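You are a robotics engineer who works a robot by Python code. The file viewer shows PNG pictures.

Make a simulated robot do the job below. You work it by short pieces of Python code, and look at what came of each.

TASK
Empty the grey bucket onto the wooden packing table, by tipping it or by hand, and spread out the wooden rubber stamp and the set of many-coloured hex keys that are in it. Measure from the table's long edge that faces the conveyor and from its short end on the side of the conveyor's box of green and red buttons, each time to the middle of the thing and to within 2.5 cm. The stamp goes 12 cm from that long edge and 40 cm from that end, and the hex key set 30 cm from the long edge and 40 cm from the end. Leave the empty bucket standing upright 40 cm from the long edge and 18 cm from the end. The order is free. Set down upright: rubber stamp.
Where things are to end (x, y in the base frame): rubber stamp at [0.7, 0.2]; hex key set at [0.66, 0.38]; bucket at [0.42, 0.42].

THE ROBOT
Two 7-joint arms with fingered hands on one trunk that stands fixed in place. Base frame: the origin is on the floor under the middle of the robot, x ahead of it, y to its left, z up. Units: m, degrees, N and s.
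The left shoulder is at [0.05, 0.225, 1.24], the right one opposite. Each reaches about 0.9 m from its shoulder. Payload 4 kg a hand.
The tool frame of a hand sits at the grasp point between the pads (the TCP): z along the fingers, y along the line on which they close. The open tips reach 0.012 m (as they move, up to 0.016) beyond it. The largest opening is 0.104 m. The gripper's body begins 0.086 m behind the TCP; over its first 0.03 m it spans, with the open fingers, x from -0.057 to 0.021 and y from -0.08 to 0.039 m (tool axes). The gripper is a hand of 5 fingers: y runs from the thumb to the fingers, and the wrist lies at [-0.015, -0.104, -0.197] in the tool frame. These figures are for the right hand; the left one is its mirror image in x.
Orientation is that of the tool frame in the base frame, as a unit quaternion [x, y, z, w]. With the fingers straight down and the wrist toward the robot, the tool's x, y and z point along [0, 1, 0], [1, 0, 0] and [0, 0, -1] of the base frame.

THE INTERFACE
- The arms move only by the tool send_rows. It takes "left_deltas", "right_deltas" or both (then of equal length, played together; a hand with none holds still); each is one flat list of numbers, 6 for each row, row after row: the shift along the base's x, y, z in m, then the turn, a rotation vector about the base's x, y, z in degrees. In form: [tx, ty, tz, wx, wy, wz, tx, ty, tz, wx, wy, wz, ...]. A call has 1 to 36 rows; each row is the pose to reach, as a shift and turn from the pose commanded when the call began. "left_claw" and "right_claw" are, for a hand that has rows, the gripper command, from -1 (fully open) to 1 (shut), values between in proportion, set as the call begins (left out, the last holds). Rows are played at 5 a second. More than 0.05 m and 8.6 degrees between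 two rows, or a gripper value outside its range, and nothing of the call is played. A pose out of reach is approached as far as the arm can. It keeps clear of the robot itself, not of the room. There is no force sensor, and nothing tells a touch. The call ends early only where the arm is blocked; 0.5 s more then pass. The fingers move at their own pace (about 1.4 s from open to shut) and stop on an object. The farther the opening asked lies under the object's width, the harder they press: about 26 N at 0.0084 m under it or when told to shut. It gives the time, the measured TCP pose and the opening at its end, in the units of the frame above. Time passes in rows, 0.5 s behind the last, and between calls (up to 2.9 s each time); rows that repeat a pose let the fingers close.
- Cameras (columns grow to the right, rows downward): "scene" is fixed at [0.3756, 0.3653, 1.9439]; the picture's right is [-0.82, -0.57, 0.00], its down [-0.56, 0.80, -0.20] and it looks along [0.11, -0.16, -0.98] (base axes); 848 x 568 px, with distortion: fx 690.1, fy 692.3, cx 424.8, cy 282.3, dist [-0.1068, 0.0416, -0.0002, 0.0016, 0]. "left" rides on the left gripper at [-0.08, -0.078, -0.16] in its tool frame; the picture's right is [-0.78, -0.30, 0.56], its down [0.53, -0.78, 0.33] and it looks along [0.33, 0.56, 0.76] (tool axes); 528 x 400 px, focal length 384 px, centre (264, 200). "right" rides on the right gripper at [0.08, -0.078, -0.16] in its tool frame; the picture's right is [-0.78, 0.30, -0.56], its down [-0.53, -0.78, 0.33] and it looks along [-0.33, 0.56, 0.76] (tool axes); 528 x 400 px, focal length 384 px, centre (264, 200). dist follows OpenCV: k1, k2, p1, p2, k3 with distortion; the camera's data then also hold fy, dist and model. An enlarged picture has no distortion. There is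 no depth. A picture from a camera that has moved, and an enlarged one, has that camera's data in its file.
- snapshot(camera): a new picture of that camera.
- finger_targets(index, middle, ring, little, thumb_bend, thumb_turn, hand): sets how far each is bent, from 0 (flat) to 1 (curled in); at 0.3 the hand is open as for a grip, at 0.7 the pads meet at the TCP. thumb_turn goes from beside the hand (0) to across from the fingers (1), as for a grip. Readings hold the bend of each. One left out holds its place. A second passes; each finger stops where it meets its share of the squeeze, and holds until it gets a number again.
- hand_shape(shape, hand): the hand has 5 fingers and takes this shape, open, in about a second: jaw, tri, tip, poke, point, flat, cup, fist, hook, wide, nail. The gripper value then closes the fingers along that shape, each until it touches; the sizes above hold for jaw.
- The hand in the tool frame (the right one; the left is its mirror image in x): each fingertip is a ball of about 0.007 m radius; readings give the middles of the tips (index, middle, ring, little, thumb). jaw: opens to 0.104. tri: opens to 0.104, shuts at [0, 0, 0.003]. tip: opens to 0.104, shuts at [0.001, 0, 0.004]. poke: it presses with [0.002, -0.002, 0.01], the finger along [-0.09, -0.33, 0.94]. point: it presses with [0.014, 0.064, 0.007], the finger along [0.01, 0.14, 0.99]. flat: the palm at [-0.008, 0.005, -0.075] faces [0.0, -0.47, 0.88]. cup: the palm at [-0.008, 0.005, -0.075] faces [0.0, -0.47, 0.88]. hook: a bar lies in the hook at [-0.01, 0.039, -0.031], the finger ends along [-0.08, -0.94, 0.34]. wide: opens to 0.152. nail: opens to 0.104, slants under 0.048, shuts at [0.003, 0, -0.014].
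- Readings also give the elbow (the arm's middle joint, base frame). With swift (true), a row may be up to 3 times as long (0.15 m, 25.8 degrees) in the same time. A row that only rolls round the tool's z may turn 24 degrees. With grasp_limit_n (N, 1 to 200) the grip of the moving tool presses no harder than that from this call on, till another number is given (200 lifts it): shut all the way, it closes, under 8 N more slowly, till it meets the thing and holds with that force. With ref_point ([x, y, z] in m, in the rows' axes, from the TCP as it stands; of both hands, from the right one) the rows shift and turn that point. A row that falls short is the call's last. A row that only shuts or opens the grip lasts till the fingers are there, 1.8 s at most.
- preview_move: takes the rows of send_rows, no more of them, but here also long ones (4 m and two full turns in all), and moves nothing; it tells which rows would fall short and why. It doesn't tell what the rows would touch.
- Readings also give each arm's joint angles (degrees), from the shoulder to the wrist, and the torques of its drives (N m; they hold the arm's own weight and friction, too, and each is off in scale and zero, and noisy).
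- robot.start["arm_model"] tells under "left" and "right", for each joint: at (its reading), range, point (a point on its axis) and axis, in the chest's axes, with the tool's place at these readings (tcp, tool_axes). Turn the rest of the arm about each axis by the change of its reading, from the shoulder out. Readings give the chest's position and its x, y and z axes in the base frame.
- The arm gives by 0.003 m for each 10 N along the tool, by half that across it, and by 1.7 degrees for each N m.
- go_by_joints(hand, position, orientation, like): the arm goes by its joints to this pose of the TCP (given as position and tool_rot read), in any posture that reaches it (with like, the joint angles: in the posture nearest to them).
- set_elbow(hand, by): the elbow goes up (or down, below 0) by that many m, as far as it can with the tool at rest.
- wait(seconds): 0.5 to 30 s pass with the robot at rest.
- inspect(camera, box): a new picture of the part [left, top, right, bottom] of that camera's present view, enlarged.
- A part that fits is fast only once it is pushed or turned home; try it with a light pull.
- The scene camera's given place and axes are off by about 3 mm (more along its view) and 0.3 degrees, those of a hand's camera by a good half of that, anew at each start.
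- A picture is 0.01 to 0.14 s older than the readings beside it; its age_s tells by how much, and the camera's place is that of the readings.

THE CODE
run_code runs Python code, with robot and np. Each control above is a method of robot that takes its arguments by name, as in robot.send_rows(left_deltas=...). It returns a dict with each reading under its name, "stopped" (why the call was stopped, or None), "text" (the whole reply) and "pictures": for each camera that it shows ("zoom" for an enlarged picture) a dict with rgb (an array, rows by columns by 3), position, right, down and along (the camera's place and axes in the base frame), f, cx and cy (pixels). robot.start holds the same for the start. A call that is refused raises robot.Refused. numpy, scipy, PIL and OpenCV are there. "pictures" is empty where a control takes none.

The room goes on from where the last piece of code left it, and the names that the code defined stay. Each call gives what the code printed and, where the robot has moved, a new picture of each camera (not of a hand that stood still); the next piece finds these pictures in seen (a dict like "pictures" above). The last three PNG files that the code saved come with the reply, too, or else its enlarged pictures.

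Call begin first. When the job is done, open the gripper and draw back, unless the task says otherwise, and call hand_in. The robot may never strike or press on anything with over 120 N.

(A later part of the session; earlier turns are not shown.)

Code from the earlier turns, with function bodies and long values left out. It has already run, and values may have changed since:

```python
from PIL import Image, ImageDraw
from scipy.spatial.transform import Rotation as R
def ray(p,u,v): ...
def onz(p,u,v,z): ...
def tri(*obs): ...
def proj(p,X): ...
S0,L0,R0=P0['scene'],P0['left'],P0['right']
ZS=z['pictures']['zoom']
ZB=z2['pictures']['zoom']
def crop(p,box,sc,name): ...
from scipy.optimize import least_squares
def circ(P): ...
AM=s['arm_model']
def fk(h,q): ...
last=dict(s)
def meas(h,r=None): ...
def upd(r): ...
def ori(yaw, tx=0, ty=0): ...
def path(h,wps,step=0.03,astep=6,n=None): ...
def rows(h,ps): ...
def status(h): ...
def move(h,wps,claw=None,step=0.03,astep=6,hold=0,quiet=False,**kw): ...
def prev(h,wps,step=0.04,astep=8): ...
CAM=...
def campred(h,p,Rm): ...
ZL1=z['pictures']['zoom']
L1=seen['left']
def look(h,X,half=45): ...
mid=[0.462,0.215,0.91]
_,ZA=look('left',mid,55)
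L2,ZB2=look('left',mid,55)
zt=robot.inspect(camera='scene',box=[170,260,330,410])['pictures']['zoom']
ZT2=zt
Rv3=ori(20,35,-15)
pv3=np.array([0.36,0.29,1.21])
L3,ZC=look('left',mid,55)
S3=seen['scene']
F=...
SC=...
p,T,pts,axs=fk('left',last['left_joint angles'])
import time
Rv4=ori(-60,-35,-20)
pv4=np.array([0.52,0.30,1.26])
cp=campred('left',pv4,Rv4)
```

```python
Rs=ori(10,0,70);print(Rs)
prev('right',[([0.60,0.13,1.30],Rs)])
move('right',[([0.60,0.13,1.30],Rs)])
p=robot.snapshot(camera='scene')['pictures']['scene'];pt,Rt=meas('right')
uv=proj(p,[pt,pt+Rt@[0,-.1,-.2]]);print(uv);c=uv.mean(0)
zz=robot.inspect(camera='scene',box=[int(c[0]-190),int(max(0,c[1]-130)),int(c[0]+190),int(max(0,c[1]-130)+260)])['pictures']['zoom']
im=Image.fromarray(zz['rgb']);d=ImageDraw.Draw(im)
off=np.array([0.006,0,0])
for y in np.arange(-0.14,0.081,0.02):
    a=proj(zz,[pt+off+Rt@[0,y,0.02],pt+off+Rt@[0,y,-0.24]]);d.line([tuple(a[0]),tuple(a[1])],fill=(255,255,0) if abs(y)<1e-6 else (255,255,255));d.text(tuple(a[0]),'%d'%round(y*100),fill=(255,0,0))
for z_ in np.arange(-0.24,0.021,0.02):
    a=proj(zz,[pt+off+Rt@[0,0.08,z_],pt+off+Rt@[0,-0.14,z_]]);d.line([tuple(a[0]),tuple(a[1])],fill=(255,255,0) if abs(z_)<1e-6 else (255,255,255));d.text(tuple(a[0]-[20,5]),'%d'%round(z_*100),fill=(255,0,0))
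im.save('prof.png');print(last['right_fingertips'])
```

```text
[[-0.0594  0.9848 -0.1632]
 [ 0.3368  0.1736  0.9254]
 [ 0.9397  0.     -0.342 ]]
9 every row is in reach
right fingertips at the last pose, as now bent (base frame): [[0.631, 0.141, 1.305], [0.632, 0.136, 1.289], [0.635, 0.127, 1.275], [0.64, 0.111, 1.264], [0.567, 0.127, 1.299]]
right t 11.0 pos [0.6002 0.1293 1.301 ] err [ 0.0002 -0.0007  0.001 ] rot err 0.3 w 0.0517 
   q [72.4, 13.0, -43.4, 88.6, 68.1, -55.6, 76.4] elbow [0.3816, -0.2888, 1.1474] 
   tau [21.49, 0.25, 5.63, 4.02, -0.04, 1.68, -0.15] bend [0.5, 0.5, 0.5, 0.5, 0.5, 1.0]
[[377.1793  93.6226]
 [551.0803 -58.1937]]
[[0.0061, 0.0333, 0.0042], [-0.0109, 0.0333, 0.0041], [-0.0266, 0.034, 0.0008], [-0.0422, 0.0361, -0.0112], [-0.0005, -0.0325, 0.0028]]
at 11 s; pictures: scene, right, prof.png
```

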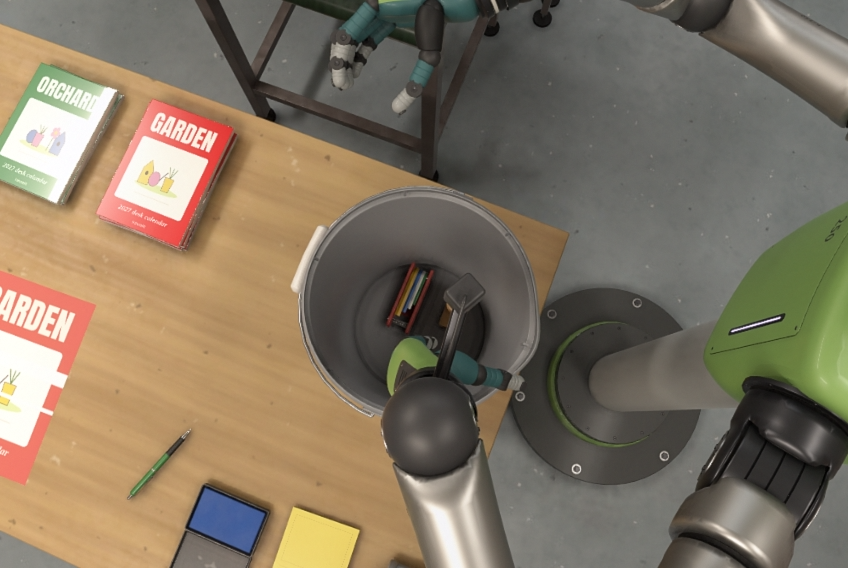

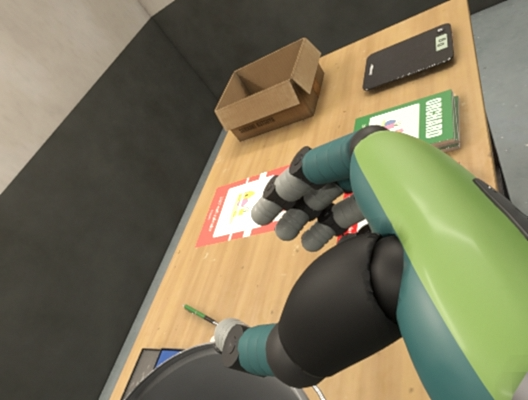

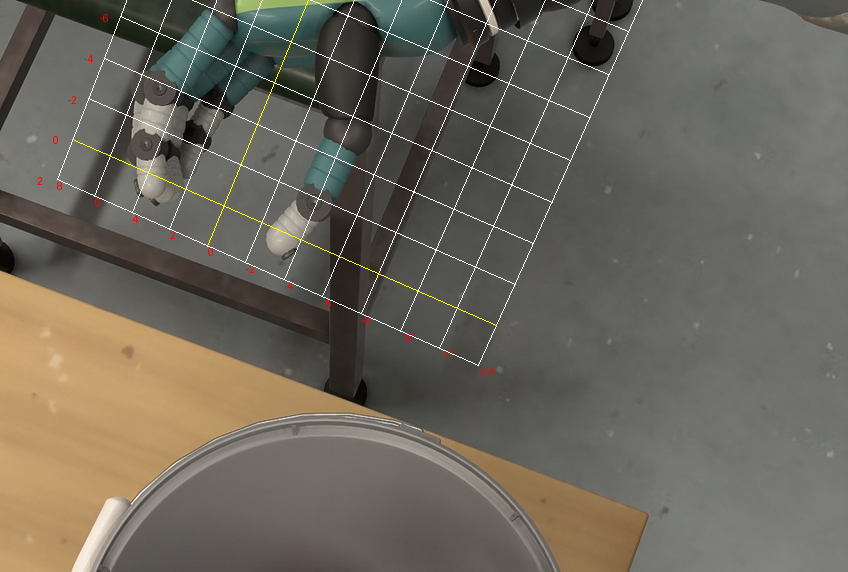

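```python
move('right',[([0.48,-0.08,1.25],ori(28))],quiet=True)
def seg(a,b,r,n=4,r2=None):
    a=np.array(a,float);b=np.array(b,float);r2=r if r2 is None else r2
    return [np.r_[a+(b-a)*t,r+(r2-r)*t] for t in np.linspace(0,1,n)]
def handsph(w,h='left'):
    o=(w-0.051)/2;S=[];N=[]
    def add(n,l):S.extend(l);N.extend([n]*len(l))
    for x,dz in((-.006,0),(.011,0),(.027,-.004),(.043,-.016)):
        add('fing',seg([x,.033+o,.004+dz],[x,.043+.8*o,-.011+dz],.008,2)+seg([x,.043+.8*o,-.011+dz],[x,.048+.45*o,-.037+dz/2],.009,3)+seg([x*1.05-.003,.048+.45*o,-.037+dz/2],[x*1.1-.004,.028,-.08],.0105,4))
    add('thumb',seg([0,-.0325-o,.003],[0,-.04-.7*o,-.018],.008,3)+seg([0,-.04-.7*o,-.018],[-.002,-.043-.4*o,-.055],.010,3,.012)+seg([-.002,-.043-.4*o,-.055],[-.004,-.025,-.105],.013,4,.016))
    for x in(-.003,.018,.038): add('palm',seg([x,.018,-.09],[x*.7+.004,-.055,-.135],.019,5,.024))
    add('wrist',seg([.015,-.068,-.149],[.015,-.1045,-.197],.04,3))
    c=CAM['left'];add('cam',[np.r_[c['p']-.012*c['a'],.025]]+seg(c['p']-.02*c['a'],[.0,-.075,-.16],.012,4))
    S=np.array(S)
    if h=='right':S[:,0]*=-1
    return S,np.array(N)
ZRIM=1.14;ZB0=0.872
def bdist(P,c):
    # distance of points to the bucket wall (2D profile), wall incl. outer lip
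    r=np.linalg.norm(P[:,:2]-c,axis=1);Q=np.c_[r,P[:,2]];d=np.full(len(P),9.)
    for a,b in(((.102,ZB0),(.131,ZRIM-.015)),((.131,ZRIM-.015),(.136,ZRIM)),((.136,ZRIM),(.143,ZRIM-.002)),((.143,ZRIM-.002),(.153,ZRIM-.04)),((.153,ZRIM-.04),(.153,ZRIM-.08))):
        a=np.array(a);b=np.array(b);t=np.clip((Q-a)@(b-a)/((b-a)@(b-a)),0,1);d=np.minimum(d,np.linalg.norm(Q-a-t[:,None]*(b-a),axis=1))
    return d
def hclear(p,Rm,w,c,h='left'):
    S,N=handsph(w,h);P=p+S[:,:3]@Rm.T;d=bdist(P,c)-S[:,3]
    return {n:round(float(d[N==n].min()),3) for n in('fing','thumb','palm','wrist','cam')}
def armclear(h,q,c):
    p,T,pts,ax=fk(h,q);S=np.array(seg(pts[5],pts[4],.04,16,.045)+seg(pts[4],pts[3],.05,5)+seg(pts[3],pts[1],.055,12))
    return round(float((bdist(S[:,:3],c)-S[:,3]).min()),3)
def ik(h,p,Rm,q0,ez=None):
    lo,hi=np.array(AM[h]['range']).T
    def f(q):
        pp,T,pts,ax=fk(h,q);e=np.r_[(pp-p)*10,R.from_matrix(T@Rm.T).as_rotvec()*3,(q-q0)*1e-5]
        return e if ez is None else np.r_[e,(pts[3][2]-ez)*.2]
    o=least_squares(f,np.clip(q0,lo+4.1,hi-4.1),bounds=(lo+4,hi-4),max_nfev=60)
    return o.x,np.linalg.norm(o.fun[:6])/10
BC=np.array([0.453,0.255])
KN=np.array([0.4244,0.2018,0.94]);HX=np.array([0.4905,0.2285,0.89])
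res=[]
for yaw in range(-180,180,10):
    best=[]
    for tx in(-10,0,10,20):
        b=max(((min(hclear(KN,ori(yaw,tx,ty),.05,BC).values()),ty) for ty in range(-40,41,10)));best.append(b)
    print(yaw,best)
print('hex')
for sh in(0,0.015):
  for tx in(0,10,15,20,25):
    print(sh,tx,[(ty,min(hclear(HX+sh*np.array([-.22,.975,0]),ori(13,tx,ty),.055,BC).values())) for ty in range(-35,1,5)])
```

```text
-180 [(-0.019, -40), (-0.005, 20), (-0.009, 10), (-0.009, 20)]
-170 [(-0.015, 20), (-0.007, 20), (-0.007, 20), (-0.009, 40)]
-160 [(-0.007, 10), (-0.008, 20), (-0.009, 20), (-0.01, 40)]
-150 [(-0.006, 10), (-0.007, 10), (-0.008, 40), (-0.011, 40)]
-140 [(-0.005, 10), (-0.008, 10), (-0.01, 10), (-0.013, 10)]
-130 [(-0.007, 0), (-0.009, -10), (-0.01, 10), (-0.012, 10)]
-120 [(-0.004, 0), (-0.009, 30), (-0.009, 0), (-0.015, 0)]
-110 [(-0.003, -10), (-0.008, 0), (-0.01, 30), (-0.012, 0)]
-100 [(0.003, -10), (-0.005, 0), (-0.01, 0), (-0.01, 0)]
-90 [(-0.0, -10), (-0.002, -10), (-0.009, 20), (-0.01, -10)]
-80 [(-0.009, -20), (0.003, -20), (-0.003, -30), (-0.009, -10)]
-70 [(-0.013, -20), (0.006, -20), (0.001, -30), (-0.006, -30)]
-60 [(-0.019, -10), (0.011, -20), (0.006, -30), (-0.001, -30)]
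-50 [(-0.026, -10), (0.004, -20), (0.011, -30), (0.005, -30)]
-40 [(-0.032, 40), (-0.005, -20), (0.015, -20), (0.011, -30)]
-30 [(-0.028, 40), (-0.015, -20), (0.015, -20), (0.018, -30)]
-20 [(-0.023, 40), (-0.024, -10), (0.01, -20), (0.022, -20)]
-10 [(-0.018, 40), (-0.027, 40), (-0.0, -20), (0.027, -20)]
0 [(-0.019, 40), (-0.025, 40), (-0.01, -20), (0.024, -20)]
10 [(-0.018, 40), (-0.024, 40), (-0.013, 0), (0.014, -20)]
20 [(-0.018, 40), (-0.025, 40), (-0.017, 0), (0.004, -20)]
30 [(-0.019, 40), (-0.027, 40), (-0.021, 0), (-0.0, -10)]
40 [(-0.019, -40), (-0.024, -40), (-0.024, 0), (0.003, -10)]
50 [(-0.019, 40), (-0.024, -40), (-0.025, 0), (0.0, -10)]
60 [(-0.02, 40), (-0.021, -40), (-0.026, 0), (-0.005, -10)]
70 [(-0.019, -30), (-0.018, -40), (-0.027, 10), (-0.005, 0)]
80 [(-0.015, -40), (-0.02, -40), (-0.025, 10), (0.004, 0)]
90 [(-0.017, -40), (-0.018, -40), (-0.022, 10), (0.005, 0)]
100 [(-0.018, -30), (-0.017, -40), (-0.022, 20), (0.005, 0)]
110 [(-0.017, -30), (-0.018, -40), (-0.013, 10), (0.01, 10)]
120 [(-0.015, -40), (-0.021, -40), (-0.007, 10), (0.009, 10)]
130 [(-0.016, -40), (-0.023, -30), (0.0, 10), (0.004, 20)]
140 [(-0.019, -30), (-0.02, -40), (-0.0, 10), (0.001, 20)]
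150 [(-0.023, -40), (-0.016, 20), (0.0, 20), (-0.005, 20)]
160 [(-0.018, -40), (-0.009, 20), (-0.004, 20), (-0.009, 30)]
170 [(-0.024, -40), (-0.004, 20), (-0.008, 20), (-0.009, 20)]
hex
0 0 [(-35, -0.036), (-30, -0.024), (-25, -0.013), (-20, -0.003), (-15, 0.005), (-10, -0.003), (-5, -0.017), (0, -0.018)]
0 10 [(-35, -0.024), (-30, -0.009), (-25, 0.006), (-20, 0.005), (-15, 0.004), (-10, 0.003), (-5, -0.004), (0, -0.021)]
0 15 [(-35, -0.021), (-30, -0.005), (-25, 0.003), (-20, 0.002), (-15, 0.001), (-10, 0.0), (-5, -0.001), (0, -0.018)]
0 20 [(-35, -0.021), (-30, -0.004), (-25, -0.0), (-20, -0.001), (-15, -0.001), (-10, -0.002), (-5, -0.003), (0, -0.018)]
0 25 [(-35, -0.024), (-30, -0.007), (-25, -0.003), (-20, -0.003), (-15, -0.004), (-10, -0.004), (-5, -0.005), (0, -0.02)]
0.015 0 [(-35, -0.032), (-30, -0.035), (-25, -0.023), (-20, -0.012), (-15, -0.002), (-10, 0.006), (-5, -0.004), (0, -0.018)]
0.015 10 [(-35, -0.038), (-30, -0.023), (-25, -0.007), (-20, 0.003), (-15, 0.004), (-10, 0.005), (-5, 0.007), (0, -0.006)]
0.015 15 [(-35, -0.036), (-30, -0.02), (-25, -0.003), (-20, 0.0), (-15, 0.001), (-10, 0.002), (-5, 0.003), (0, -0.003)]
0.015 20 [(-35, -0.036), (-30, -0.019), (-25, -0.003), (-20, -0.002), (-15, -0.001), (-10, -0.0), (-5, 0.001), (0, -0.003)]
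0.015 25 [(-35, -0.038), (-30, -0.022), (-25, -0.006), (-20, -0.004), (-15, -0.003), (-10, -0.003), (-5, -0.002), (0, -0.006)]
at 14 s; pictures: scene, right
```

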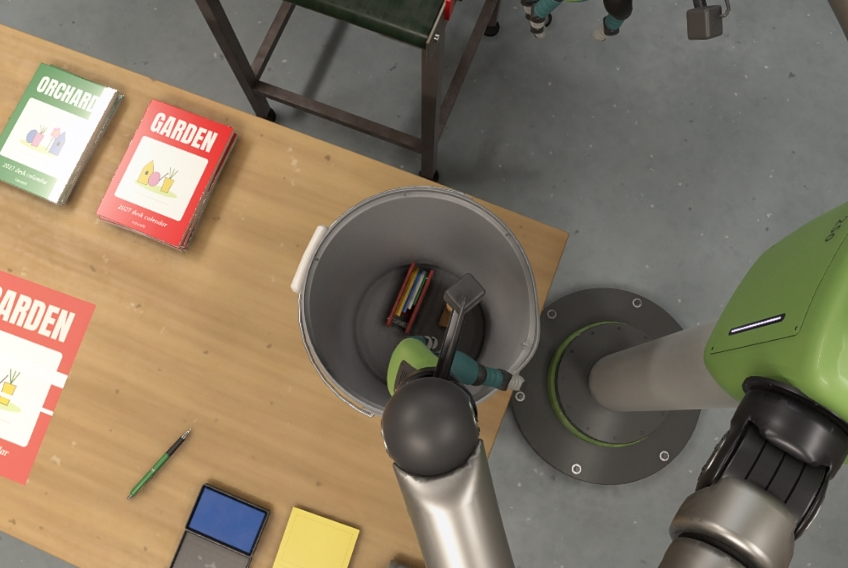

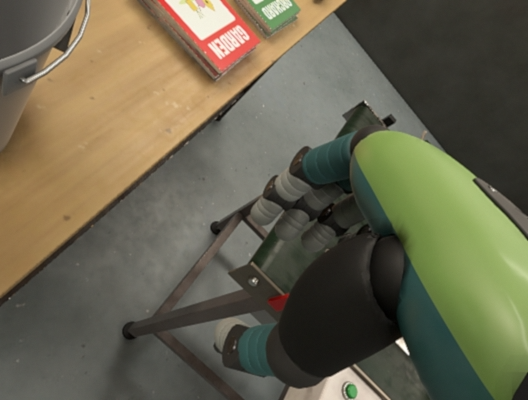

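```python
print('bottom',[circ([onz(ZL1,u,v,zz) for u,v in ((84,205),(110,115),(170,62),(235,46),(310,62),(385,130),(409,215),(380,300),(300,352),(240,360),(140,322))]) for zz in(0.87,0.88)])
print('step',circ([onz(ZB,u,v,1.125) for u,v in ((182,290),(205,190),(270,105),(385,57),(490,68),(590,140),(636,230))]))
print('rim outer L3',circ([onz(L3,u,v,1.138) for u,v in ((93,100),(100,50),(117,3),(488,3),(505,60),(509,120))]))
q0=np.array(last['left_joint angles'])
def bestarm(p,Rm,c,h='left',q0=q0):
    out=[]
    for ez in(1.2,1.3,1.4,1.5):
        q,e=ik(h,p,Rm,q0,ez);out.append((round(fk(h,q)[2][3][2],3),armclear(h,q,c),round(e,4)))
    return out,q.round()
print('stamp pick',hclear(KN,ori(-35,10,-22),.05,BC),*bestarm(KN,ori(-35,10,-22),BC))
print('stamp pick',hclear(KN,ori(-25,14,-22),.05,BC),*bestarm(KN,ori(-25,14,-22),BC))
print('hex pick',hclear(HX,ori(13,8,-18),.055,BC),*bestarm(HX,ori(13,8,-18),BC))
SP=np.array([0.703,0.2,0.935]);HP=np.array([0.662,0.378,0.885]);BF=np.array([0.422,0.42])
for c in(BC,BF):
  for yaw in(-60,-40,-20,0,20,40):
    Rm=ori(yaw,12,-22);print('stamp place',c,yaw,min(hclear(SP,Rm,.06,c).values()),*bestarm(SP,Rm,c))
for c in(BC,np.array([.47,.15])):
  for yaw in(-80,-60,-40,-20,0):
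    Rm=ori(yaw,8,-18);print('hex place',c,yaw,min(hclear(HP,Rm,.06,c).values()),*bestarm(HP,Rm,c))
```

```text
bottom [(array([0.4534, 0.2541]), np.float64(0.10446666941811614), np.float64(0.0012035590498902793)), (array([0.4533, 0.2555]), np.float64(0.10250889825210807), np.float64(0.0011810035954330778))]
step (array([0.4619, 0.2537]), np.float64(0.13129104758849727), np.float64(0.0010187940275698804))
rim outer L3 (array([0.4556, 0.254 ]), np.float64(0.13994024979046257), np.float64(0.0008368132378074045))
stamp pick {'fing': 0.019, 'thumb': 0.038, 'palm': 0.049, 'wrist': 0.021, 'cam': 0.024} [(np.float64(1.318), -0.011, np.float64(0.0)), (np.float64(1.318), -0.011, np.float64(0.0)), (np.float64(1.381), 0.005, np.float64(0.0)), (np.float64(1.381), 0.005, np.float64(0.0001))] [-52. 136.  16. 115. 160. -15. -36.]
stamp pick {'fing': 0.023, 'thumb': 0.034, 'palm': 0.051, 'wrist': 0.025, 'cam': 0.027} [(np.float64(1.318), -0.007, np.float64(0.0)), (np.float64(1.318), -0.007, np.float64(0.0)), (np.float64(1.398), 0.012, np.float64(0.0)), (np.float64(1.398), 0.012, np.float64(0.0001))] [-50. 140.  13. 117. 160. -11. -25.]
hex pick {'fing': 0.006, 'thumb': 0.062, 'palm': 0.026, 'wrist': 0.022, 'cam': 0.035} [(np.float64(1.346), -0.016, np.float64(0.0001)), (np.float64(1.346), -0.016, np.float64(0.0)), (np.float64(1.367), -0.005, np.float64(0.0)), (np.float64(1.367), -0.005, np.float64(0.0001))] [-59. 143.  15. 118.  16. -25. 149.]
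stamp place [0.453 0.255] -60 0.048 [(np.float64(1.36), 0.024, np.float64(0.1549)), (np.float64(1.36), 0.024, np.float64(0.1549)), (np.float64(1.36), 0.024, np.float64(0.1549)), (np.float64(1.36), 0.024, np.float64(0.1549))] [-62. 143.  33.  80. 160. -42. -54.]
stamp place [0.453 0.255] -40 0.039 [(np.float64(1.359), 0.012, np.float64(0.1299)), (np.float64(1.359), 0.012, np.float64(0.1299)), (np.float64(1.359), 0.012, np.float64(0.1299)), (np.float64(1.359), 0.012, np.float64(0.1299))] [-62. 143.  32.  81. 160. -33. -36.]
stamp place [0.453 0.255] -20 0.037 [(np.float64(1.359), -0.003, np.float64(0.1063)), (np.float64(1.359), -0.003, np.float64(0.1063)), (np.float64(1.359), -0.003, np.float64(0.1063)), (np.float64(1.359), -0.003, np.float64(0.1063))] [-62. 143.  30.  83. 158. -24. -18.]
stamp place [0.453 0.255] 0 0.006 [(np.float64(1.359), -0.008, np.float64(0.0882)), (np.float64(1.359), -0.008, np.float64(0.0882)), (np.float64(1.359), -0.008, np.float64(0.0882)), (np.float64(1.359), -0.008, np.float64(0.0882))] [-62. 143.  30.  87. 133. -17.  23.]
stamp place [0.453 0.255] 20 -0.025 [(np.float64(1.359), 0.001, np.float64(0.0789)), (np.float64(1.359), 0.001, np.float64(0.0789)), (np.float64(1.359), 0.001, np.float64(0.0789)), (np.float64(1.359), 0.001, np.float64(0.0789))] [-62. 143.  31.  90.  92. -18.  80.]
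stamp place [0.453 0.255] 40 -0.039 [(np.float64(1.36), 0.018, np.float64(0.0806)), (np.float64(1.36), 0.018, np.float64(0.0806)), (np.float64(1.36), 0.018, np.float64(0.0806)), (np.float64(1.36), 0.018, np.float64(0.0806))] [-62. 143.  33.  94.  72. -28. 116.]
stamp place [0.422 0.42 ] -60 0.135 [(np.float64(1.36), 0.036, np.float64(0.1549)), (np.float64(1.36), 0.036, np.float64(0.1549)), (np.float64(1.36), 0.036, np.float64(0.1549)), (np.float64(1.36), 0.036, np.float64(0.1549))] [-62. 143.  33.  80. 160. -42. -54.]
stamp place [0.422 0.42 ] -40 0.123 [(np.float64(1.359), 0.024, np.float64(0.1299)), (np.float64(1.359), 0.024, np.float64(0.1299)), (np.float64(1.359), 0.024, np.float64(0.1299)), (np.float64(1.359), 0.024, np.float64(0.1299))] [-62. 143.  32.  81. 160. -33. -36.]
stamp place [0.422 0.42 ] -20 0.089 [(np.float64(1.359), 0.008, np.float64(0.1063)), (np.float64(1.359), 0.008, np.float64(0.1063)), (np.float64(1.359), 0.008, np.float64(0.1063)), (np.float64(1.359), 0.008, np.float64(0.1063))] [-62. 143.  30.  83. 158. -24. -18.]
stamp place [0.422 0.42 ] 0 0.064 [(np.float64(1.359), 0.001, np.float64(0.0882)), (np.float64(1.359), 0.001, np.float64(0.0882)), (np.float64(1.359), 0.001, np.float64(0.0882)), (np.float64(1.359), 0.001, np.float64(0.0882))] [-62. 143.  30.  87. 133. -17.  23.]
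stamp place [0.422 0.42 ] 20 0.056 [(np.float64(1.359), 0.0, np.float64(0.0789)), (np.float64(1.359), 0.0, np.float64(0.0789)), (np.float64(1.359), 0.0, np.float64(0.0789)), (np.float64(1.359), 0.0, np.float64(0.0789))] [-62. 143.  31.  90.  92. -18.  80.]
stamp place [0.422 0.42 ] 40 0.066 [(np.float64(1.36), 0.005, np.float64(0.0806)), (np.float64(1.36), 0.005, np.float64(0.0806)), (np.float64(1.36), 0.005, np.float64(0.0806)), (np.float64(1.36), 0.005, np.float64(0.0806))] [-62. 143.  33.  94.  72. -28. 116.]
hex place [0.453 0.255] -80 0.071 [(np.float64(1.354), 0.035, np.float64(0.1489)), (np.float64(1.354), 0.035, np.float64(0.1489)), (np.float64(1.354), 0.035, np.float64(0.1489)), (np.float64(1.354), 0.035, np.float64(0.1489))] [-62. 141.  22.  73. 160. -53. -84.]
hex place [0.453 0.255] -60 0.049 [(np.float64(1.348), 0.034, np.float64(0.1342)), (np.float64(1.348), 0.034, np.float64(0.1342)), (np.float64(1.348), 0.034, np.float64(0.1342)), (np.float64(1.348), 0.034, np.float64(0.1342))] [-62. 138.  23.  75. 160. -44. -67.]
hex place [0.453 0.255] -40 0.027 [(np.float64(1.344), 0.029, np.float64(0.1138)), (np.float64(1.344), 0.029, np.float64(0.1138)), (np.float64(1.344), 0.029, np.float64(0.1138)), (np.float64(1.344), 0.029, np.float64(0.1138))] [-62. 136.  22.  77. 160. -34. -50.]
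hex place [0.453 0.255] -20 0.01 [(np.float64(1.344), 0.02, np.float64(0.0896)), (np.float64(1.344), 0.02, np.float64(0.0896)), (np.float64(1.344), 0.02, np.float64(0.0896)), (np.float64(1.344), 0.02, np.float64(0.0896))] [-62. 136.  20.  79. 160. -24. -32.]
hex place [0.453 0.255] 0 0.0 [(np.float64(1.35), 0.006, np.float64(0.0639)), (np.float64(1.35), 0.006, np.float64(0.0639)), (np.float64(1.35), 0.006, np.float64(0.0639)), (np.float64(1.35), 0.006, np.float64(0.0639))] [-62. 140.  15.  81. 160. -13. -11.]
hex place [0.47 0.15] -80 0.146 [(np.float64(1.354), 0.113, np.float64(0.1489)), (np.float64(1.354), 0.113, np.float64(0.1489)), (np.float64(1.354), 0.113, np.float64(0.1489)), (np.float64(1.354), 0.113, np.float64(0.1489))] [-62. 141.  22.  73. 160. -53. -84.]
hex place [0.47 0.15] -60 0.125 [(np.float64(1.348), 0.119, np.float64(0.1342)), (np.float64(1.348), 0.119, np.float64(0.1342)), (np.float64(1.348), 0.119, np.float64(0.1342)), (np.float64(1.348), 0.119, np.float64(0.1342))] [-62. 138.  23.  75. 160. -44. -67.]
hex place [0.47 0.15] -40 0.102 [(np.float64(1.344), 0.119, np.float64(0.1138)), (np.float64(1.344), 0.119, np.float64(0.1138)), (np.float64(1.344), 0.119, np.float64(0.1138)), (np.float64(1.344), 0.119, np.float64(0.1138))] [-62. 136.  22.  77. 160. -34. -50.]
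hex place [0.47 0.15] -20 0.081 [(np.float64(1.344), 0.111, np.float64(0.0896)), (np.float64(1.344), 0.111, np.float64(0.0896)), (np.float64(1.344), 0.111, np.float64(0.0896)), (np.float64(1.344), 0.111, np.float64(0.0896))] [-62. 136.  20.  79. 160. -24. -32.]
hex place [0.47 0.15] 0 0.064 [(np.float64(1.35), 0.097, np.float64(0.0639)), (np.float64(1.35), 0.097, np.float64(0.0639)), (np.float64(1.35), 0.097, np.float64(0.0639)), (np.float64(1.35), 0.097, np.float64(0.0639))] [-62. 140.  15.  81. 160. -13. -11.]
at 14 s; pictures: none, as the robot has not moved
```

```python
def Rx(a):c,s_=np.cos(a),np.sin(a);return np.array([[1,0,0],[0,c,-s_],[0,s_,c]])
def Ry(a):c,s_=np.cos(a),np.sin(a);return np.array([[c,0,s_],[0,1,0],[-s_,0,c]])
def Rz(a):c,s_=np.cos(a),np.sin(a);return np.array([[c,-s_,0],[s_,c,0],[0,0,1]])
T0L=fk('left',[0]*7)[1];SH=np.array([.05,.225,1.24]);WT=np.array([.015,-.1045,-.1972])
LO,HI=np.array(AM['left']['range']).T
def wrap(a):return (a+180)%360-180
def aik(p,Rm,psi):
    # psi: swivel, 0 = elbow straight up, 90 = out to the left. returns list of joint vectors, wrist, forearm dir
    W=p+Rm@WT;v=W-SH;D=np.linalg.norm(v);u=v/D;a=np.hypot(.35,.02);b=np.hypot(.33,.02)
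    if D>a+b-1e-3:return [],W,None
    q4=np.pi-np.arccos((a*a+b*b-D*D)/(2*a*b))+np.arctan2(.02,.35)+np.arctan2(.02,.33)
    up=np.array([0,0,1.])-u*u[2];up/=np.linalg.norm(up);lf=np.cross(up,u)
    n=np.cos(np.radians(psi))*up+np.sin(np.radians(psi))*lf
    E0=np.array([.02,0,-.35]);W0=E0+Ry(-q4)@np.array([-.02,0,-.33]);u0=W0/np.linalg.norm(W0);n0=E0-u0*(u0@E0);n0/=np.linalg.norm(n0)
    M=np.stack([u,n,np.cross(u,n)],1)@np.stack([u0,n0,np.cross(u0,n0)],1).T
    e=R.from_matrix(M).as_euler('YXZ',degrees=True);sh=[np.array([-e[0],e[1],e[2]]),wrap(np.array([-e[0]+180,180-e[1],e[2]+180]))]
    F_=M@Ry(-q4);Wm=F_.T@Rm@T0L.T
    w=R.from_matrix(Wm).as_euler('ZYZ',degrees=True);wr=[np.array([w[0],-w[1],w[2]]),wrap(np.array([w[0]+180,w[1],w[2]+180]))]
    return [np.r_[s_,np.degrees(q4),w_] for s_ in sh for w_ in wr],W,F_[:,2]
def marg(q):return float(np.minimum(q-LO,HI-q).min())
def fclear(W,f,c):
    P=W+np.linspace(0,.3,31)[:,None]*f;return float(bdist(P,c).min()-.036)
def swivel(h='left',q=None):
    pts=fk(h,q if q is not None else last[h+'_joint angles'])[2];u=pts[5]-pts[1];u/=np.linalg.norm(u);up=np.array([0,0,1.])-u*u[2];up/=np.linalg.norm(up);lf=np.cross(up,u);e=pts[3]-pts[1]
    return np.degrees(np.arctan2(e@lf,e@up))
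print(swivel(),[q.round(1) for q in aik(*meas('left'),swivel())[0]],last['left_joint angles'])
def table(p,Rm,c,psis=range(0,91,10)):
    for psi in psis:
        qs,W,f=aik(p,Rm,psi)
        if not qs:print('out of reach');return
        ok=[q.round().astype(int).tolist() for q in qs if marg(q)>2]
        if ok:print('  psi',psi,'clear %.3f'%fclear(W,f,c),ok)
for c in(BC,BF,np.array([.38,.42])):
    d=np.r_[c-BC,0];print('bucket',c)
    print(' stamp');table(KN+d,ori(-25,14,-22),c,range(0,71,10))
    print(' hex');table(HX+d,ori(13,10,-18),c,range(0,71,10))
```

```text
87.53465000088671 [array([ 162.8,   72.4, -139.6,  117.5,  121.8,  -87. ,   59.3]), array([ 162.8,   72.4, -139.6,  117.5,  -58.2,   87. , -120.7]), array([-17.2, 107.6,  40.4, 117.5, 121.8, -87. ,  59.3]), array([ -17.2,  107.6,   40.4,  117.5,  -58.2,   87. , -120.7])] [-17.4, 107.6, 40.5, 117.6, 121.6, -87.0, 59.4]
bucket [0.453 0.255]
 stamp
  psi 40 clear 0.015 [[-51, 137, 15, 117, 146, -12, -12], [-51, 137, 15, 117, -34, 12, 168]]
  psi 50 clear 0.007 [[-55, 129, 24, 117, 120, -19, 10]]
  psi 60 clear -0.002 [[118, 58, -145, 117, 107, -27, 19], [118, 58, -145, 117, -73, 27, -161], [-62, 122, 35, 117, 107, -27, 19], [-62, 122, 35, 117, -73, 27, -161]]
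  psi 70 clear -0.011 [[106, 64, -129, 117, 99, -35, 22], [106, 64, -129, 117, -81, 35, -158]]
 hex
  psi 40 clear -0.004 [[-61, 139, 19, 116, 28, -24, 134], [-61, 139, 19, 116, -152, 24, -46]]
  psi 60 clear -0.030 [[107, 56, -140, 116, 44, -34, 105], [107, 56, -140, 116, -136, 34, -75]]
  psi 70 clear -0.034 [[95, 61, -124, 116, 47, -41, 95], [95, 61, -124, 116, -133, 41, -85]]
bucket [0.422 0.42 ]
 stamp
  psi 10 clear 0.029 [[-42, 145, -20, 108, -142, -34, -94], [-42, 145, -20, 108, 38, 34, 86]]
  psi 20 clear 0.028 [[-39, 137, -16, 108, -159, -30, -80], [-39, 137, -16, 108, 21, 30, 100]]
  psi 30 clear 0.023 [[-36, 129, -12, 108, 1, 28, 116]]
  psi 40 clear 0.017 [[-34, 122, -8, 108, 161, -30, -47], [-34, 122, -8, 108, -19, 30, 133]]
  psi 50 clear 0.009 [[-32, 114, -3, 108, 143, -34, -33], [-32, 114, -3, 108, -37, 34, 147]]
  psi 60 clear 0.000 [[-32, 106, 3, 108, 130, -39, -23], [-32, 106, 3, 108, -50, 39, 157]]
  psi 70 clear -0.010 [[-38, 98, 15, 108, 119, -46, -16], [-38, 98, 15, 108, -61, 46, 164]]
 hex
  psi 10 clear 0.026 [[-50, 143, -16, 109, -73, -19, -128], [-50, 143, -16, 109, 107, 19, 52]]
  psi 20 clear 0.017 [[-48, 135, -11, 109, -67, -11, -140], [-48, 135, -11, 109, 113, 11, 40]]
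  psi 30 clear 0.006 [[-46, 127, -7, 109, 153, 4, -6]]
  psi 40 clear -0.007 [[-45, 119, -1, 109, 59, -7, 82], [-45, 119, -1, 109, -121, 7, -98]]
  psi 50 clear -0.020 [[-45, 111, 5, 109, 72, -15, 64], [-45, 111, 5, 109, -108, 15, -116]]
  psi 60 clear -0.032 [[-50, 104, 16, 109, 73, -23, 56], [-50, 104, 16, 109, -107, 23, -124]]
  psi 70 clear -0.035 [[107, 83, -136, 109, 73, -31, 51], [107, 83, -136, 109, -107, 31, -129]]
bucket [0.38 0.42]
 stamp
  psi 10 clear 0.029 [[-38, 143, -25, 115, -140, -32, -100], [-38, 143, -25, 115, 40, 32, 80]]
  psi 20 clear 0.028 [[-33, 135, -23, 115, -158, -27, -85], [-33, 135, -23, 115, 22, 27, 95]]
  psi 30 clear 0.024 [[-29, 128, -20, 115, 0, 26, 114]]
  psi 40 clear 0.018 [[-24, 120, -19, 115, 158, -27, -47], [-24, 120, -19, 115, -22, 27, 133]]
  psi 50 clear 0.010 [[-18, 112, -18, 115, 140, -32, -32], [-18, 112, -18, 115, -40, 32, 148]]
  psi 60 clear 0.001 [[-9, 104, -21, 115, 126, -38, -22], [-9, 104, -21, 115, -54, 38, 158]]
  psi 70 clear -0.009 [[12, 97, -36, 115, 116, -46, -15], [12, 97, -36, 115, -64, 46, 165]]
 hex
  psi 10 clear 0.028 [[-46, 140, -20, 116, -66, -21, -140], [-46, 140, -20, 116, 114, 21, 40]]
  psi 20 clear 0.019 [[-43, 132, -17, 116, -57, -13, -155], [-43, 132, -17, 116, 123, 13, 25]]
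  psi 30 clear 0.008 [[-39, 125, -14, 116, -24, -7, 168], [-39, 125, -14, 116, 156, 7, -12]]
  psi 40 clear -0.005 [[-35, 116, -12, 116, 37, -8, 100], [-35, 116, -12, 116, -143, 8, -80]]
  psi 50 clear -0.019 [[-31, 108, -10, 116, 60, -15, 72], [-31, 108, -10, 116, -120, 15, -108]]
  psi 60 clear -0.032 [[-26, 100, -10, 116, 67, -23, 60], [-26, 100, -10, 116, -113, 23, -120]]
  psi 70 clear -0.035 [[0, 92, -30, 116, 68, -31, 53], [0, 92, -30, 116, -112, 31, -127]]
at 14 s; pictures: none, as the robot has not moved
```

```python
from scipy.optimize import differential_evolution as DE
import warnings;warnings.filterwarnings('ignore')
HS={w:handsph(w)[0] for w in(.045,.05,.052,.06)}
def hc(p,Rm,w,c):
    S=HS[w];P=p+S[:,:3]@Rm.T;return float((bdist(P,c)-S[:,3]).min())
def score(p,Rm,psi,w,c,q6min=8):
    qs,W,f=aik(p,Rm,psi)
    if not qs:return -1-np.linalg.norm(W-SH),None
    q=max(qs[2:],key=marg) if max(map(marg,qs[2:]))>3 else max(qs,key=marg)
    return min(hc(p,Rm,w,c),fclear(W,f,c))-.003*max(0,5-marg(q))-.002*max(0,q6min-abs(q[5])),q
fdir=np.array([-.22,.975,0])
def rot2(p,c,c2,a):
    d=Rz(np.radians(a))@(p-np.r_[c,0]);return d+np.r_[c2,0]
t0=time.time()
for c,a in((BC,0),(BF,0)):
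  for txm in(10,20):
    o=DE(lambda x:-score(rot2(KN,BC,c,a),ori(*x[:3]),x[3],.045,c)[0],[(-100,40),(-5,txm),(-35,10),(0,70)],seed=0,maxiter=25,popsize=10,polish=False)
    print('stamp',c,txm,o.x.round(),round(-o.fun,3),score(rot2(KN,BC,c,a),ori(*o.x[:3]),o.x[3],.045,c)[1].round())
  for txm in(8,15):
    o=DE(lambda x:-score(rot2(HX+x[4]*fdir,BC,c,a),ori(*x[:3]),x[3],.052,c)[0],[(a+3,a+23),(-5,txm),(-35,10),(0,70),(-.02,.025)],seed=0,maxiter=25,popsize=10,polish=False)
    print('hex',c,txm,o.x.round(3),round(-o.fun,3),score(rot2(HX+o.x[4]*fdir,BC,c,a),ori(*o.x[:3]),o.x[3],.052,c)[1].round())
for nm,P,tx,ty in(('stamp',SP,14,-22),('hex',HP,10,-10),('hex',HP,10,-20)):
  for c in(BC,BF):
    o=DE(lambda x:-score(P,ori(x[0],tx,ty),x[1],.06,c)[0],[(-100,60),(0,150)],seed=0,maxiter=20,popsize=10,polish=False)
    print('place',nm,c,ty,o.x.round(),round(-o.fun,3),score(P,ori(o.x[0],tx,ty),o.x[1],.06,c)[1])
print(time.time()-t0)
```

```text
stamp [0.453 0.255] 10 [-36.  10. -20.  35.] 0.018 [-50. 141.  12. 116.  -2.  13. 127.]
stamp [0.453 0.255] 20 [-13.  20. -20.  36.] 0.029 [-49. 142.  14. 118. 131. -11.  16.]
hex [0.453 0.255] 8 [21.526  7.365 -9.991 39.887  0.015] 0.012 [-61. 142.  21. 120.  36. -39. 135.]
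hex [0.453 0.255] 15 [ 22.991   7.848 -10.203  40.145   0.015] 0.012 [-61. 142.  21. 119.  37. -39. 135.]
stamp [0.422 0.42 ] 10 [-34.  10. -21.  21.] 0.02 [-39. 136. -16. 107.  22.  33.  92.]
stamp [0.422 0.42 ] 20 [-12.  20. -22.  26.] 0.03 [-36. 133. -14. 110.   4.  24. 127.]
hex [0.422 0.42 ] 8 [ 19.545   3.895 -11.573  14.904   0.012] 0.014 [-48. 140. -14. 116. 159.  23.   2.]
hex [0.422 0.42 ] 15 [ 22.512   5.181 -10.347  20.487   0.015] 0.014 [-47. 137. -11. 116.  -4. -21. 164.]
place stamp [0.453 0.255] -22 [-21.  41.] 0.002 [  95.9432   20.1985 -142.0008   41.1561  -11.6952   50.19    153.1433]
place stamp [0.422 0.42 ] -22 [60. 44.] 0.043 [ 107.2633   22.4672 -141.9781   77.5525   80.7741  -40.9702  129.738 ]
place hex [0.453 0.255] -10 [-50.  47.] 0.01 [  86.2025   31.4147 -132.6711   28.3804  -18.9866   64.9398  109.7134]
place hex [0.422 0.42 ] -10 [-44.  79.] -0.032 [ 78.0733  37.9564 -96.4526  34.9378 124.9127 -64.9149 -55.0255]
place hex [0.453 0.255] -20 [-28.  70.] 0.025 [  79.2326   37.5886 -105.9714   30.8209  -39.6451   63.2414  135.2191]
place hex [0.422 0.42 ] -20 [ -5. 118.] -0.032 [ 53.891   43.3091 -44.4695  53.6266  81.2711 -63.9106  -5.8089]
16.28493595123291
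at 14 s; pictures: none, as the robot has not moved
```

```python
RH=ori(17,8,-12);PH=HX+0.013*fdir;PH[2]=0.896
for z_ in(1.19,1.1,1.0,0.95,0.896):
    p=np.r_[PH[:2],z_];print(z_,hclear(p,RH,.052,BC));table(p,RH,BC,range(35,81,5))
move('left',[(np.r_[PH[:2]+[-.005,.005],1.2],RH)],claw=0.0,hold=2)
print('psi',swivel())
r=upd(robot.set_elbow(hand='left',by=0.2));print(r['text']);print('psi',swivel())
```

```text
1.19 {'fing': 0.071, 'thumb': 0.116, 'palm': 0.125, 'wrist': 0.187, 'cam': 0.225}
  psi 45 clear 0.228 [[-14, 141, 19, 118, 112, -42, 68], [-14, 141, 19, 118, -68, 42, -112]]
  psi 50 clear 0.228 [[-16, 138, 23, 118, 108, -46, 70], [-16, 138, 23, 118, -72, 46, -110]]
  psi 55 clear 0.228 [[-18, 134, 28, 118, 105, -51, 72], [-18, 134, 28, 118, -75, 51, -108]]
  psi 60 clear 0.227 [[-21, 130, 33, 118, 102, -55, 73], [-21, 130, 33, 118, -78, 55, -107]]
  psi 65 clear 0.225 [[155, 53, -142, 118, 99, -59, 74], [155, 53, -142, 118, -81, 59, -106], [-25, 127, 38, 118, 99, -59, 74], [-25, 127, 38, 118, -81, 59, -106]]
  psi 70 clear 0.222 [[150, 56, -135, 118, 96, -64, 75], [150, 56, -135, 118, -84, 64, -105], [-30, 124, 45, 118, 96, -64, 75], [-30, 124, 45, 118, -84, 64, -105]]
  psi 75 clear 0.218 [[144, 59, -127, 118, 94, -68, 75], [144, 59, -127, 118, -86, 68, -105], [-36, 121, 53, 118, 94, -68, 75], [-36, 121, 53, 118, -86, 68, -105]]
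  psi 80 clear 0.212 [[137, 61, -118, 118, 91, -72, 75], [137, 61, -118, 118, -89, 72, -105], [-43, 119, 62, 118, 91, -72, 75], [-43, 119, 62, 118, -89, 72, -105]]
1.1 {'fing': 0.034, 'thumb': 0.096, 'palm': 0.059, 'wrist': 0.113, 'cam': 0.14}
  psi 40 clear 0.144 [[-23, 143, 14, 124, 92, -31, 86], [-23, 143, 14, 124, -88, 31, -94]]
  psi 45 clear 0.144 [[-24, 139, 18, 124, 90, -36, 86], [-24, 139, 18, 124, -90, 36, -94]]
  psi 50 clear 0.144 [[-26, 135, 22, 124, 88, -40, 86], [-26, 135, 22, 124, -92, 40, -94]]
  psi 55 clear 0.144 [[-29, 131, 26, 124, 86, -45, 86], [-29, 131, 26, 124, -94, 45, -94]]
  psi 60 clear 0.144 [[-32, 127, 31, 124, 84, -49, 85], [-32, 127, 31, 124, -96, 49, -95]]
  psi 65 clear 0.143 [[144, 56, -143, 124, 82, -54, 84], [144, 56, -143, 124, -98, 54, -96], [-36, 124, 37, 124, 82, -54, 84], [-36, 124, 37, 124, -98, 54, -96]]
  psi 70 clear 0.140 [[138, 60, -135, 124, 81, -58, 84], [138, 60, -135, 124, -99, 58, -96], [-42, 120, 45, 124, 81, -58, 84], [-42, 120, 45, 124, -99, 58, -96]]
  psi 75 clear 0.137 [[132, 62, -127, 124, 79, -63, 83], [132, 62, -127, 124, -101, 63, -97], [-48, 118, 53, 124, 79, -63, 83], [-48, 118, 53, 124, -101, 63, -97]]
  psi 80 clear 0.132 [[123, 65, -117, 124, 77, -67, 82], [123, 65, -117, 124, -103, 67, -98], [-57, 115, 63, 124, 77, -67, 82], [-57, 115, 63, 124, -103, 67, -98]]
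1.0 {'fing': 0.022, 'thumb': 0.085, 'palm': 0.039, 'wrist': 0.059, 'cam': 0.056}
  psi 40 clear 0.063 [[-39, 141, 16, 124, 60, -30, 113], [-39, 141, 16, 124, -120, 30, -67]]
  psi 45 clear 0.063 [[-41, 137, 19, 124, 61, -34, 108], [-41, 137, 19, 124, -119, 34, -72]]
  psi 50 clear 0.062 [[-43, 133, 23, 124, 62, -38, 105], [-43, 133, 23, 124, -118, 38, -75]]
  psi 55 clear 0.061 [[-46, 129, 28, 124, 62, -42, 101], [-46, 129, 28, 124, -118, 42, -79]]
  psi 60 clear 0.059 [[-50, 125, 34, 124, 62, -46, 98], [-50, 125, 34, 124, -118, 46, -82]]
  psi 65 clear 0.056 [[125, 58, -140, 124, 62, -50, 95], [125, 58, -140, 124, -118, 50, -85], [-55, 122, 40, 124, 62, -50, 95], [-55, 122, 40, 124, -118, 50, -85]]
  psi 70 clear 0.052 [[120, 61, -132, 124, 62, -54, 93], [120, 61, -132, 124, -118, 54, -87], [-60, 119, 48, 124, 62, -54, 93], [-60, 119, 48, 124, -118, 54, -87]]
  psi 75 clear 0.047 [[112, 64, -123, 124, 61, -58, 90], [112, 64, -123, 124, -119, 58, -90]]
  psi 80 clear 0.042 [[103, 66, -113, 124, 60, -62, 88], [103, 66, -113, 124, -120, 62, -92]]
0.95 {'fing': 0.017, 'thumb': 0.079, 'palm': 0.033, 'wrist': 0.037, 'cam': 0.034}
  psi 35 clear 0.037 [[-47, 145, 14, 123, 42, -28, 130], [-47, 145, 14, 123, -138, 28, -50]]
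  psi 40 clear 0.035 [[-49, 140, 17, 123, 46, -31, 123], [-49, 140, 17, 123, -134, 31, -57]]
  psi 45 clear 0.032 [[-51, 136, 21, 123, 48, -35, 117], [-51, 136, 21, 123, -132, 35, -63]]
  psi 50 clear 0.028 [[-53, 133, 25, 123, 50, -38, 113], [-53, 133, 25, 123, -130, 38, -67]]
  psi 55 clear 0.024 [[-56, 129, 30, 123, 51, -42, 108], [-56, 129, 30, 123, -129, 42, -72]]
  psi 60 clear 0.020 [[120, 55, -144, 123, 52, -45, 104], [120, 55, -144, 123, -128, 45, -76], [-60, 125, 36, 123, 52, -45, 104], [-60, 125, 36, 123, -128, 45, -76]]
  psi 65 clear 0.015 [[115, 58, -137, 123, 53, -49, 100], [115, 58, -137, 123, -127, 49, -80]]
  psi 70 clear 0.009 [[109, 61, -129, 123, 53, -52, 97], [109, 61, -129, 123, -127, 52, -83]]
  psi 75 clear 0.004 [[101, 63, -120, 123, 52, -56, 93], [101, 63, -120, 123, -128, 56, -87]]
  psi 80 clear -0.002 [[92, 65, -109, 123, 52, -59, 90], [92, 65, -109, 123, -128, 59, -90]]
0.896 {'fing': 0.01, 'thumb': 0.073, 'palm': 0.027, 'wrist': 0.029, 'cam': 0.026}
  psi 35 clear 0.014 [[-58, 144, 16, 119, 31, -31, 139], [-58, 144, 16, 119, -149, 31, -41]]
  psi 40 clear 0.008 [[-59, 140, 20, 119, 34, -33, 132], [-59, 140, 20, 119, -146, 33, -48]]
  psi 45 clear 0.002 [[-61, 136, 24, 119, 37, -36, 125], [-61, 136, 24, 119, -143, 36, -55]]
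  psi 60 clear -0.019 [[108, 54, -140, 119, 42, -44, 109], [108, 54, -140, 119, -138, 44, -71]]
  psi 65 clear -0.026 [[103, 57, -133, 119, 43, -47, 105], [103, 57, -133, 119, -137, 47, -75]]
  psi 70 clear -0.032 [[97, 60, -125, 119, 44, -50, 100], [97, 60, -125, 119, -136, 50, -80]]
  psi 75 clear -0.036 [[90, 62, -116, 119, 44, -53, 96], [90, 62, -116, 119, -136, 53, -84]]
  psi 80 clear -0.036 [[81, 64, -106, 119, 44, -56, 93], [81, 64, -106, 119, -136, 56, -87]]
left t 15.5 pos [0.4815 0.2452 1.2002] err [-0.0011 -0.001   0.0002] rot err 0.2 w 0.0498 
   q [-26.3, 123.6, 42.8, 118.5, 98.4, -63.7, 73.3] elbow [0.1546, 0.5089, 1.4186] 
   tau [11.79, 6.44, 6.98, -3.53, -0.51, 0.41, 0.01] bend [0.5, 0.5, 0.5, 0.5, 0.51, 1.0]
psi 69.67644977438341
time: 16.7
left_position: [0.4814, 0.2454, 1.2003]
left_tool_rot: [0.595, 0.794, -0.118, 0.043]
left_gripper_width: 0.0503
left_shape: jaw
left_bend: [0.5, 0.5, 0.5, 0.5, 0.52, 1.0]
left_fingertips: [[-0.0059, 0.033, 0.0037], [0.0106, 0.0327, 0.0034], [0.0274, 0.0339, -0.0005], [0.0421, 0.0358, -0.012], [0.0005, -0.0333, 0.0032]]
left_joint angles: [-9.3, 146.4, 13.2, 118.5, 120.8, -38.1, 61.6]
left_joint torques: [10.48, 4.23, 4.55, -5.33, -0.29, 0.53, -0.05]
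left_elbow: [0.1159, 0.4152, 1.5238]
left hand out of reach, approached as far as the arm can: row 1
right_position: [0.4791, -0.0806, 1.2506]
right_tool_rot: [0.514, 0.858, 0.001, 0.001]
right_gripper_width: 0.0517
right_shape: jaw
right_bend: [0.5, 0.5, 0.5, 0.5, 0.5, 1.0]
right_fingertips: [[0.0061, 0.0333, 0.0042], [-0.0109, 0.0333, 0.0041], [-0.0266, 0.034, 0.0008], [-0.0422, 0.0361, -0.0112], [-0.0005, -0.0325, 0.0028]]
right_joint angles: [92.2, 34.9, -54.1, 112.8, 77.9, -98.6, 44.5]
right_joint torques: [17.15, 0.33, 5.89, -0.15, -0.6, 0.98, -0.11]
right_elbow: [0.3479, -0.4123, 1.2633]
chest position: [-0.0004, -0.001, 1.2404]
chest axes: [[1.0, 0.0, 0.0001], [0.0, 1.0, 0.0004], [-0.0001, -0.0004, 1.0]]
psi 38.89827279022604
at 17 s; pictures: scene, left
```

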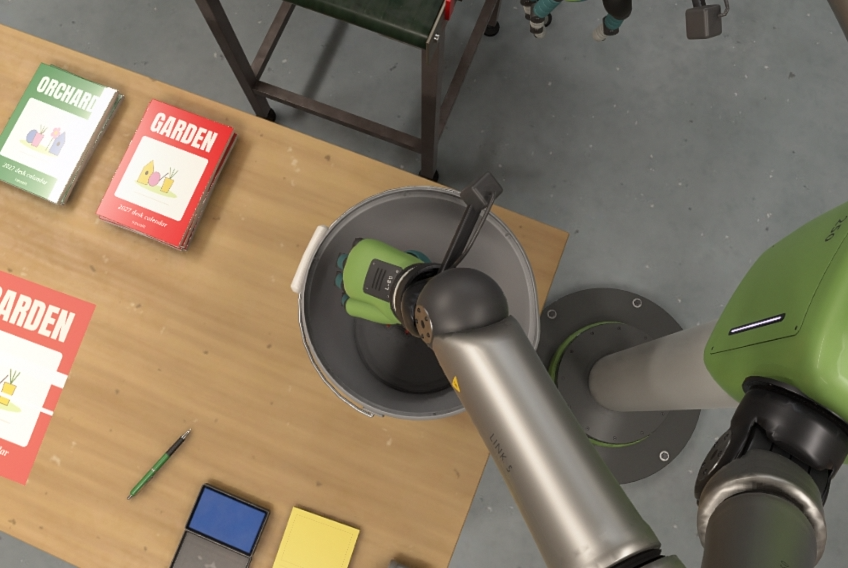

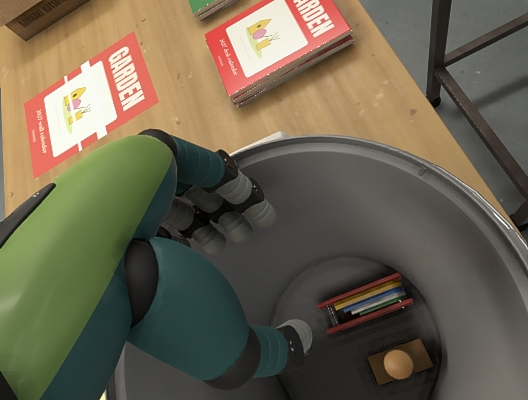

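```python
La=seen['left'];_,Za=look('left',[.465,.22,.9],75)
def now(c=None,w=.052):
    c=BC if c is None else c
    p,T,pts,ax=fk('left',last['left_joint angles']);f=pts[4]-pts[5];f/=np.linalg.norm(f)
    print('   psi %.1f forearm clear %.3f'%(swivel(),fclear(pts[5],f,c)),hclear(*meas('left'),w,c))
for z_ in(1.12,1.05,1.0):
    move('left',[(np.r_[PH[:2]+[-.003,.003],z_],RH)],step=.02);now()
Lb,Zb=look('left',[.465,.22,.9],110)
```

```text
left t 18.2 pos [0.4839 0.2457 1.1222] err [-0.0007  0.0015  0.0022] rot err 0.2 w 0.0503 
   q [-21.7, 136.6, 19.3, 123.2, 94.3, -39.2, 81.2] elbow [0.1625, 0.462, 1.4736] 
   tau [11.47, 6.84, 5.7, -2.97, -0.31, 0.47, -0.09] bend [0.5, 0.5, 0.5, 0.5, 0.52, 1.0]
   psi 48.2 forearm clear 0.161 {'fing': 0.04, 'thumb': 0.103, 'palm': 0.071, 'wrist': 0.126, 'cam': 0.162}
left t 19.4 pos [0.4856 0.2432 1.0502] err [ 0.001  -0.001   0.0002] rot err 0.1 w 0.0503 
   q [-34.5, 132.0, 23.0, 125.0, 74.7, -39.7, 94.4] elbow [0.2011, 0.4793, 1.4266] 
   tau [13.52, 5.42, 6.16, -1.93, -0.39, 0.19, 0.0] bend [0.5, 0.5, 0.5, 0.5, 0.52, 1.0]
   psi 51.8 forearm clear 0.099 {'fing': 0.028, 'thumb': 0.093, 'palm': 0.044, 'wrist': 0.08, 'cam': 0.096}
left t 20.5 pos [0.4844 0.2439 1.0003] err [-0.0002 -0.0003  0.0003] rot err 0.3 w 0.0503 
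   q [-43.4, 131.5, 23.8, 124.8, 61.8, -38.6, 103.7] elbow [0.2262, 0.4816, 1.4012] 
   tau [14.0, 4.23, 6.22, -1.1, -0.44, 0.1, 0.04] bend [0.5, 0.5, 0.5, 0.5, 0.52, 1.0]
   psi 51.2 forearm clear 0.059 {'fing': 0.023, 'thumb': 0.088, 'palm': 0.039, 'wrist': 0.055, 'cam': 0.058}
at 20 s; pictures: scene, left, 040_zoom.png, 045_zoom.png
```

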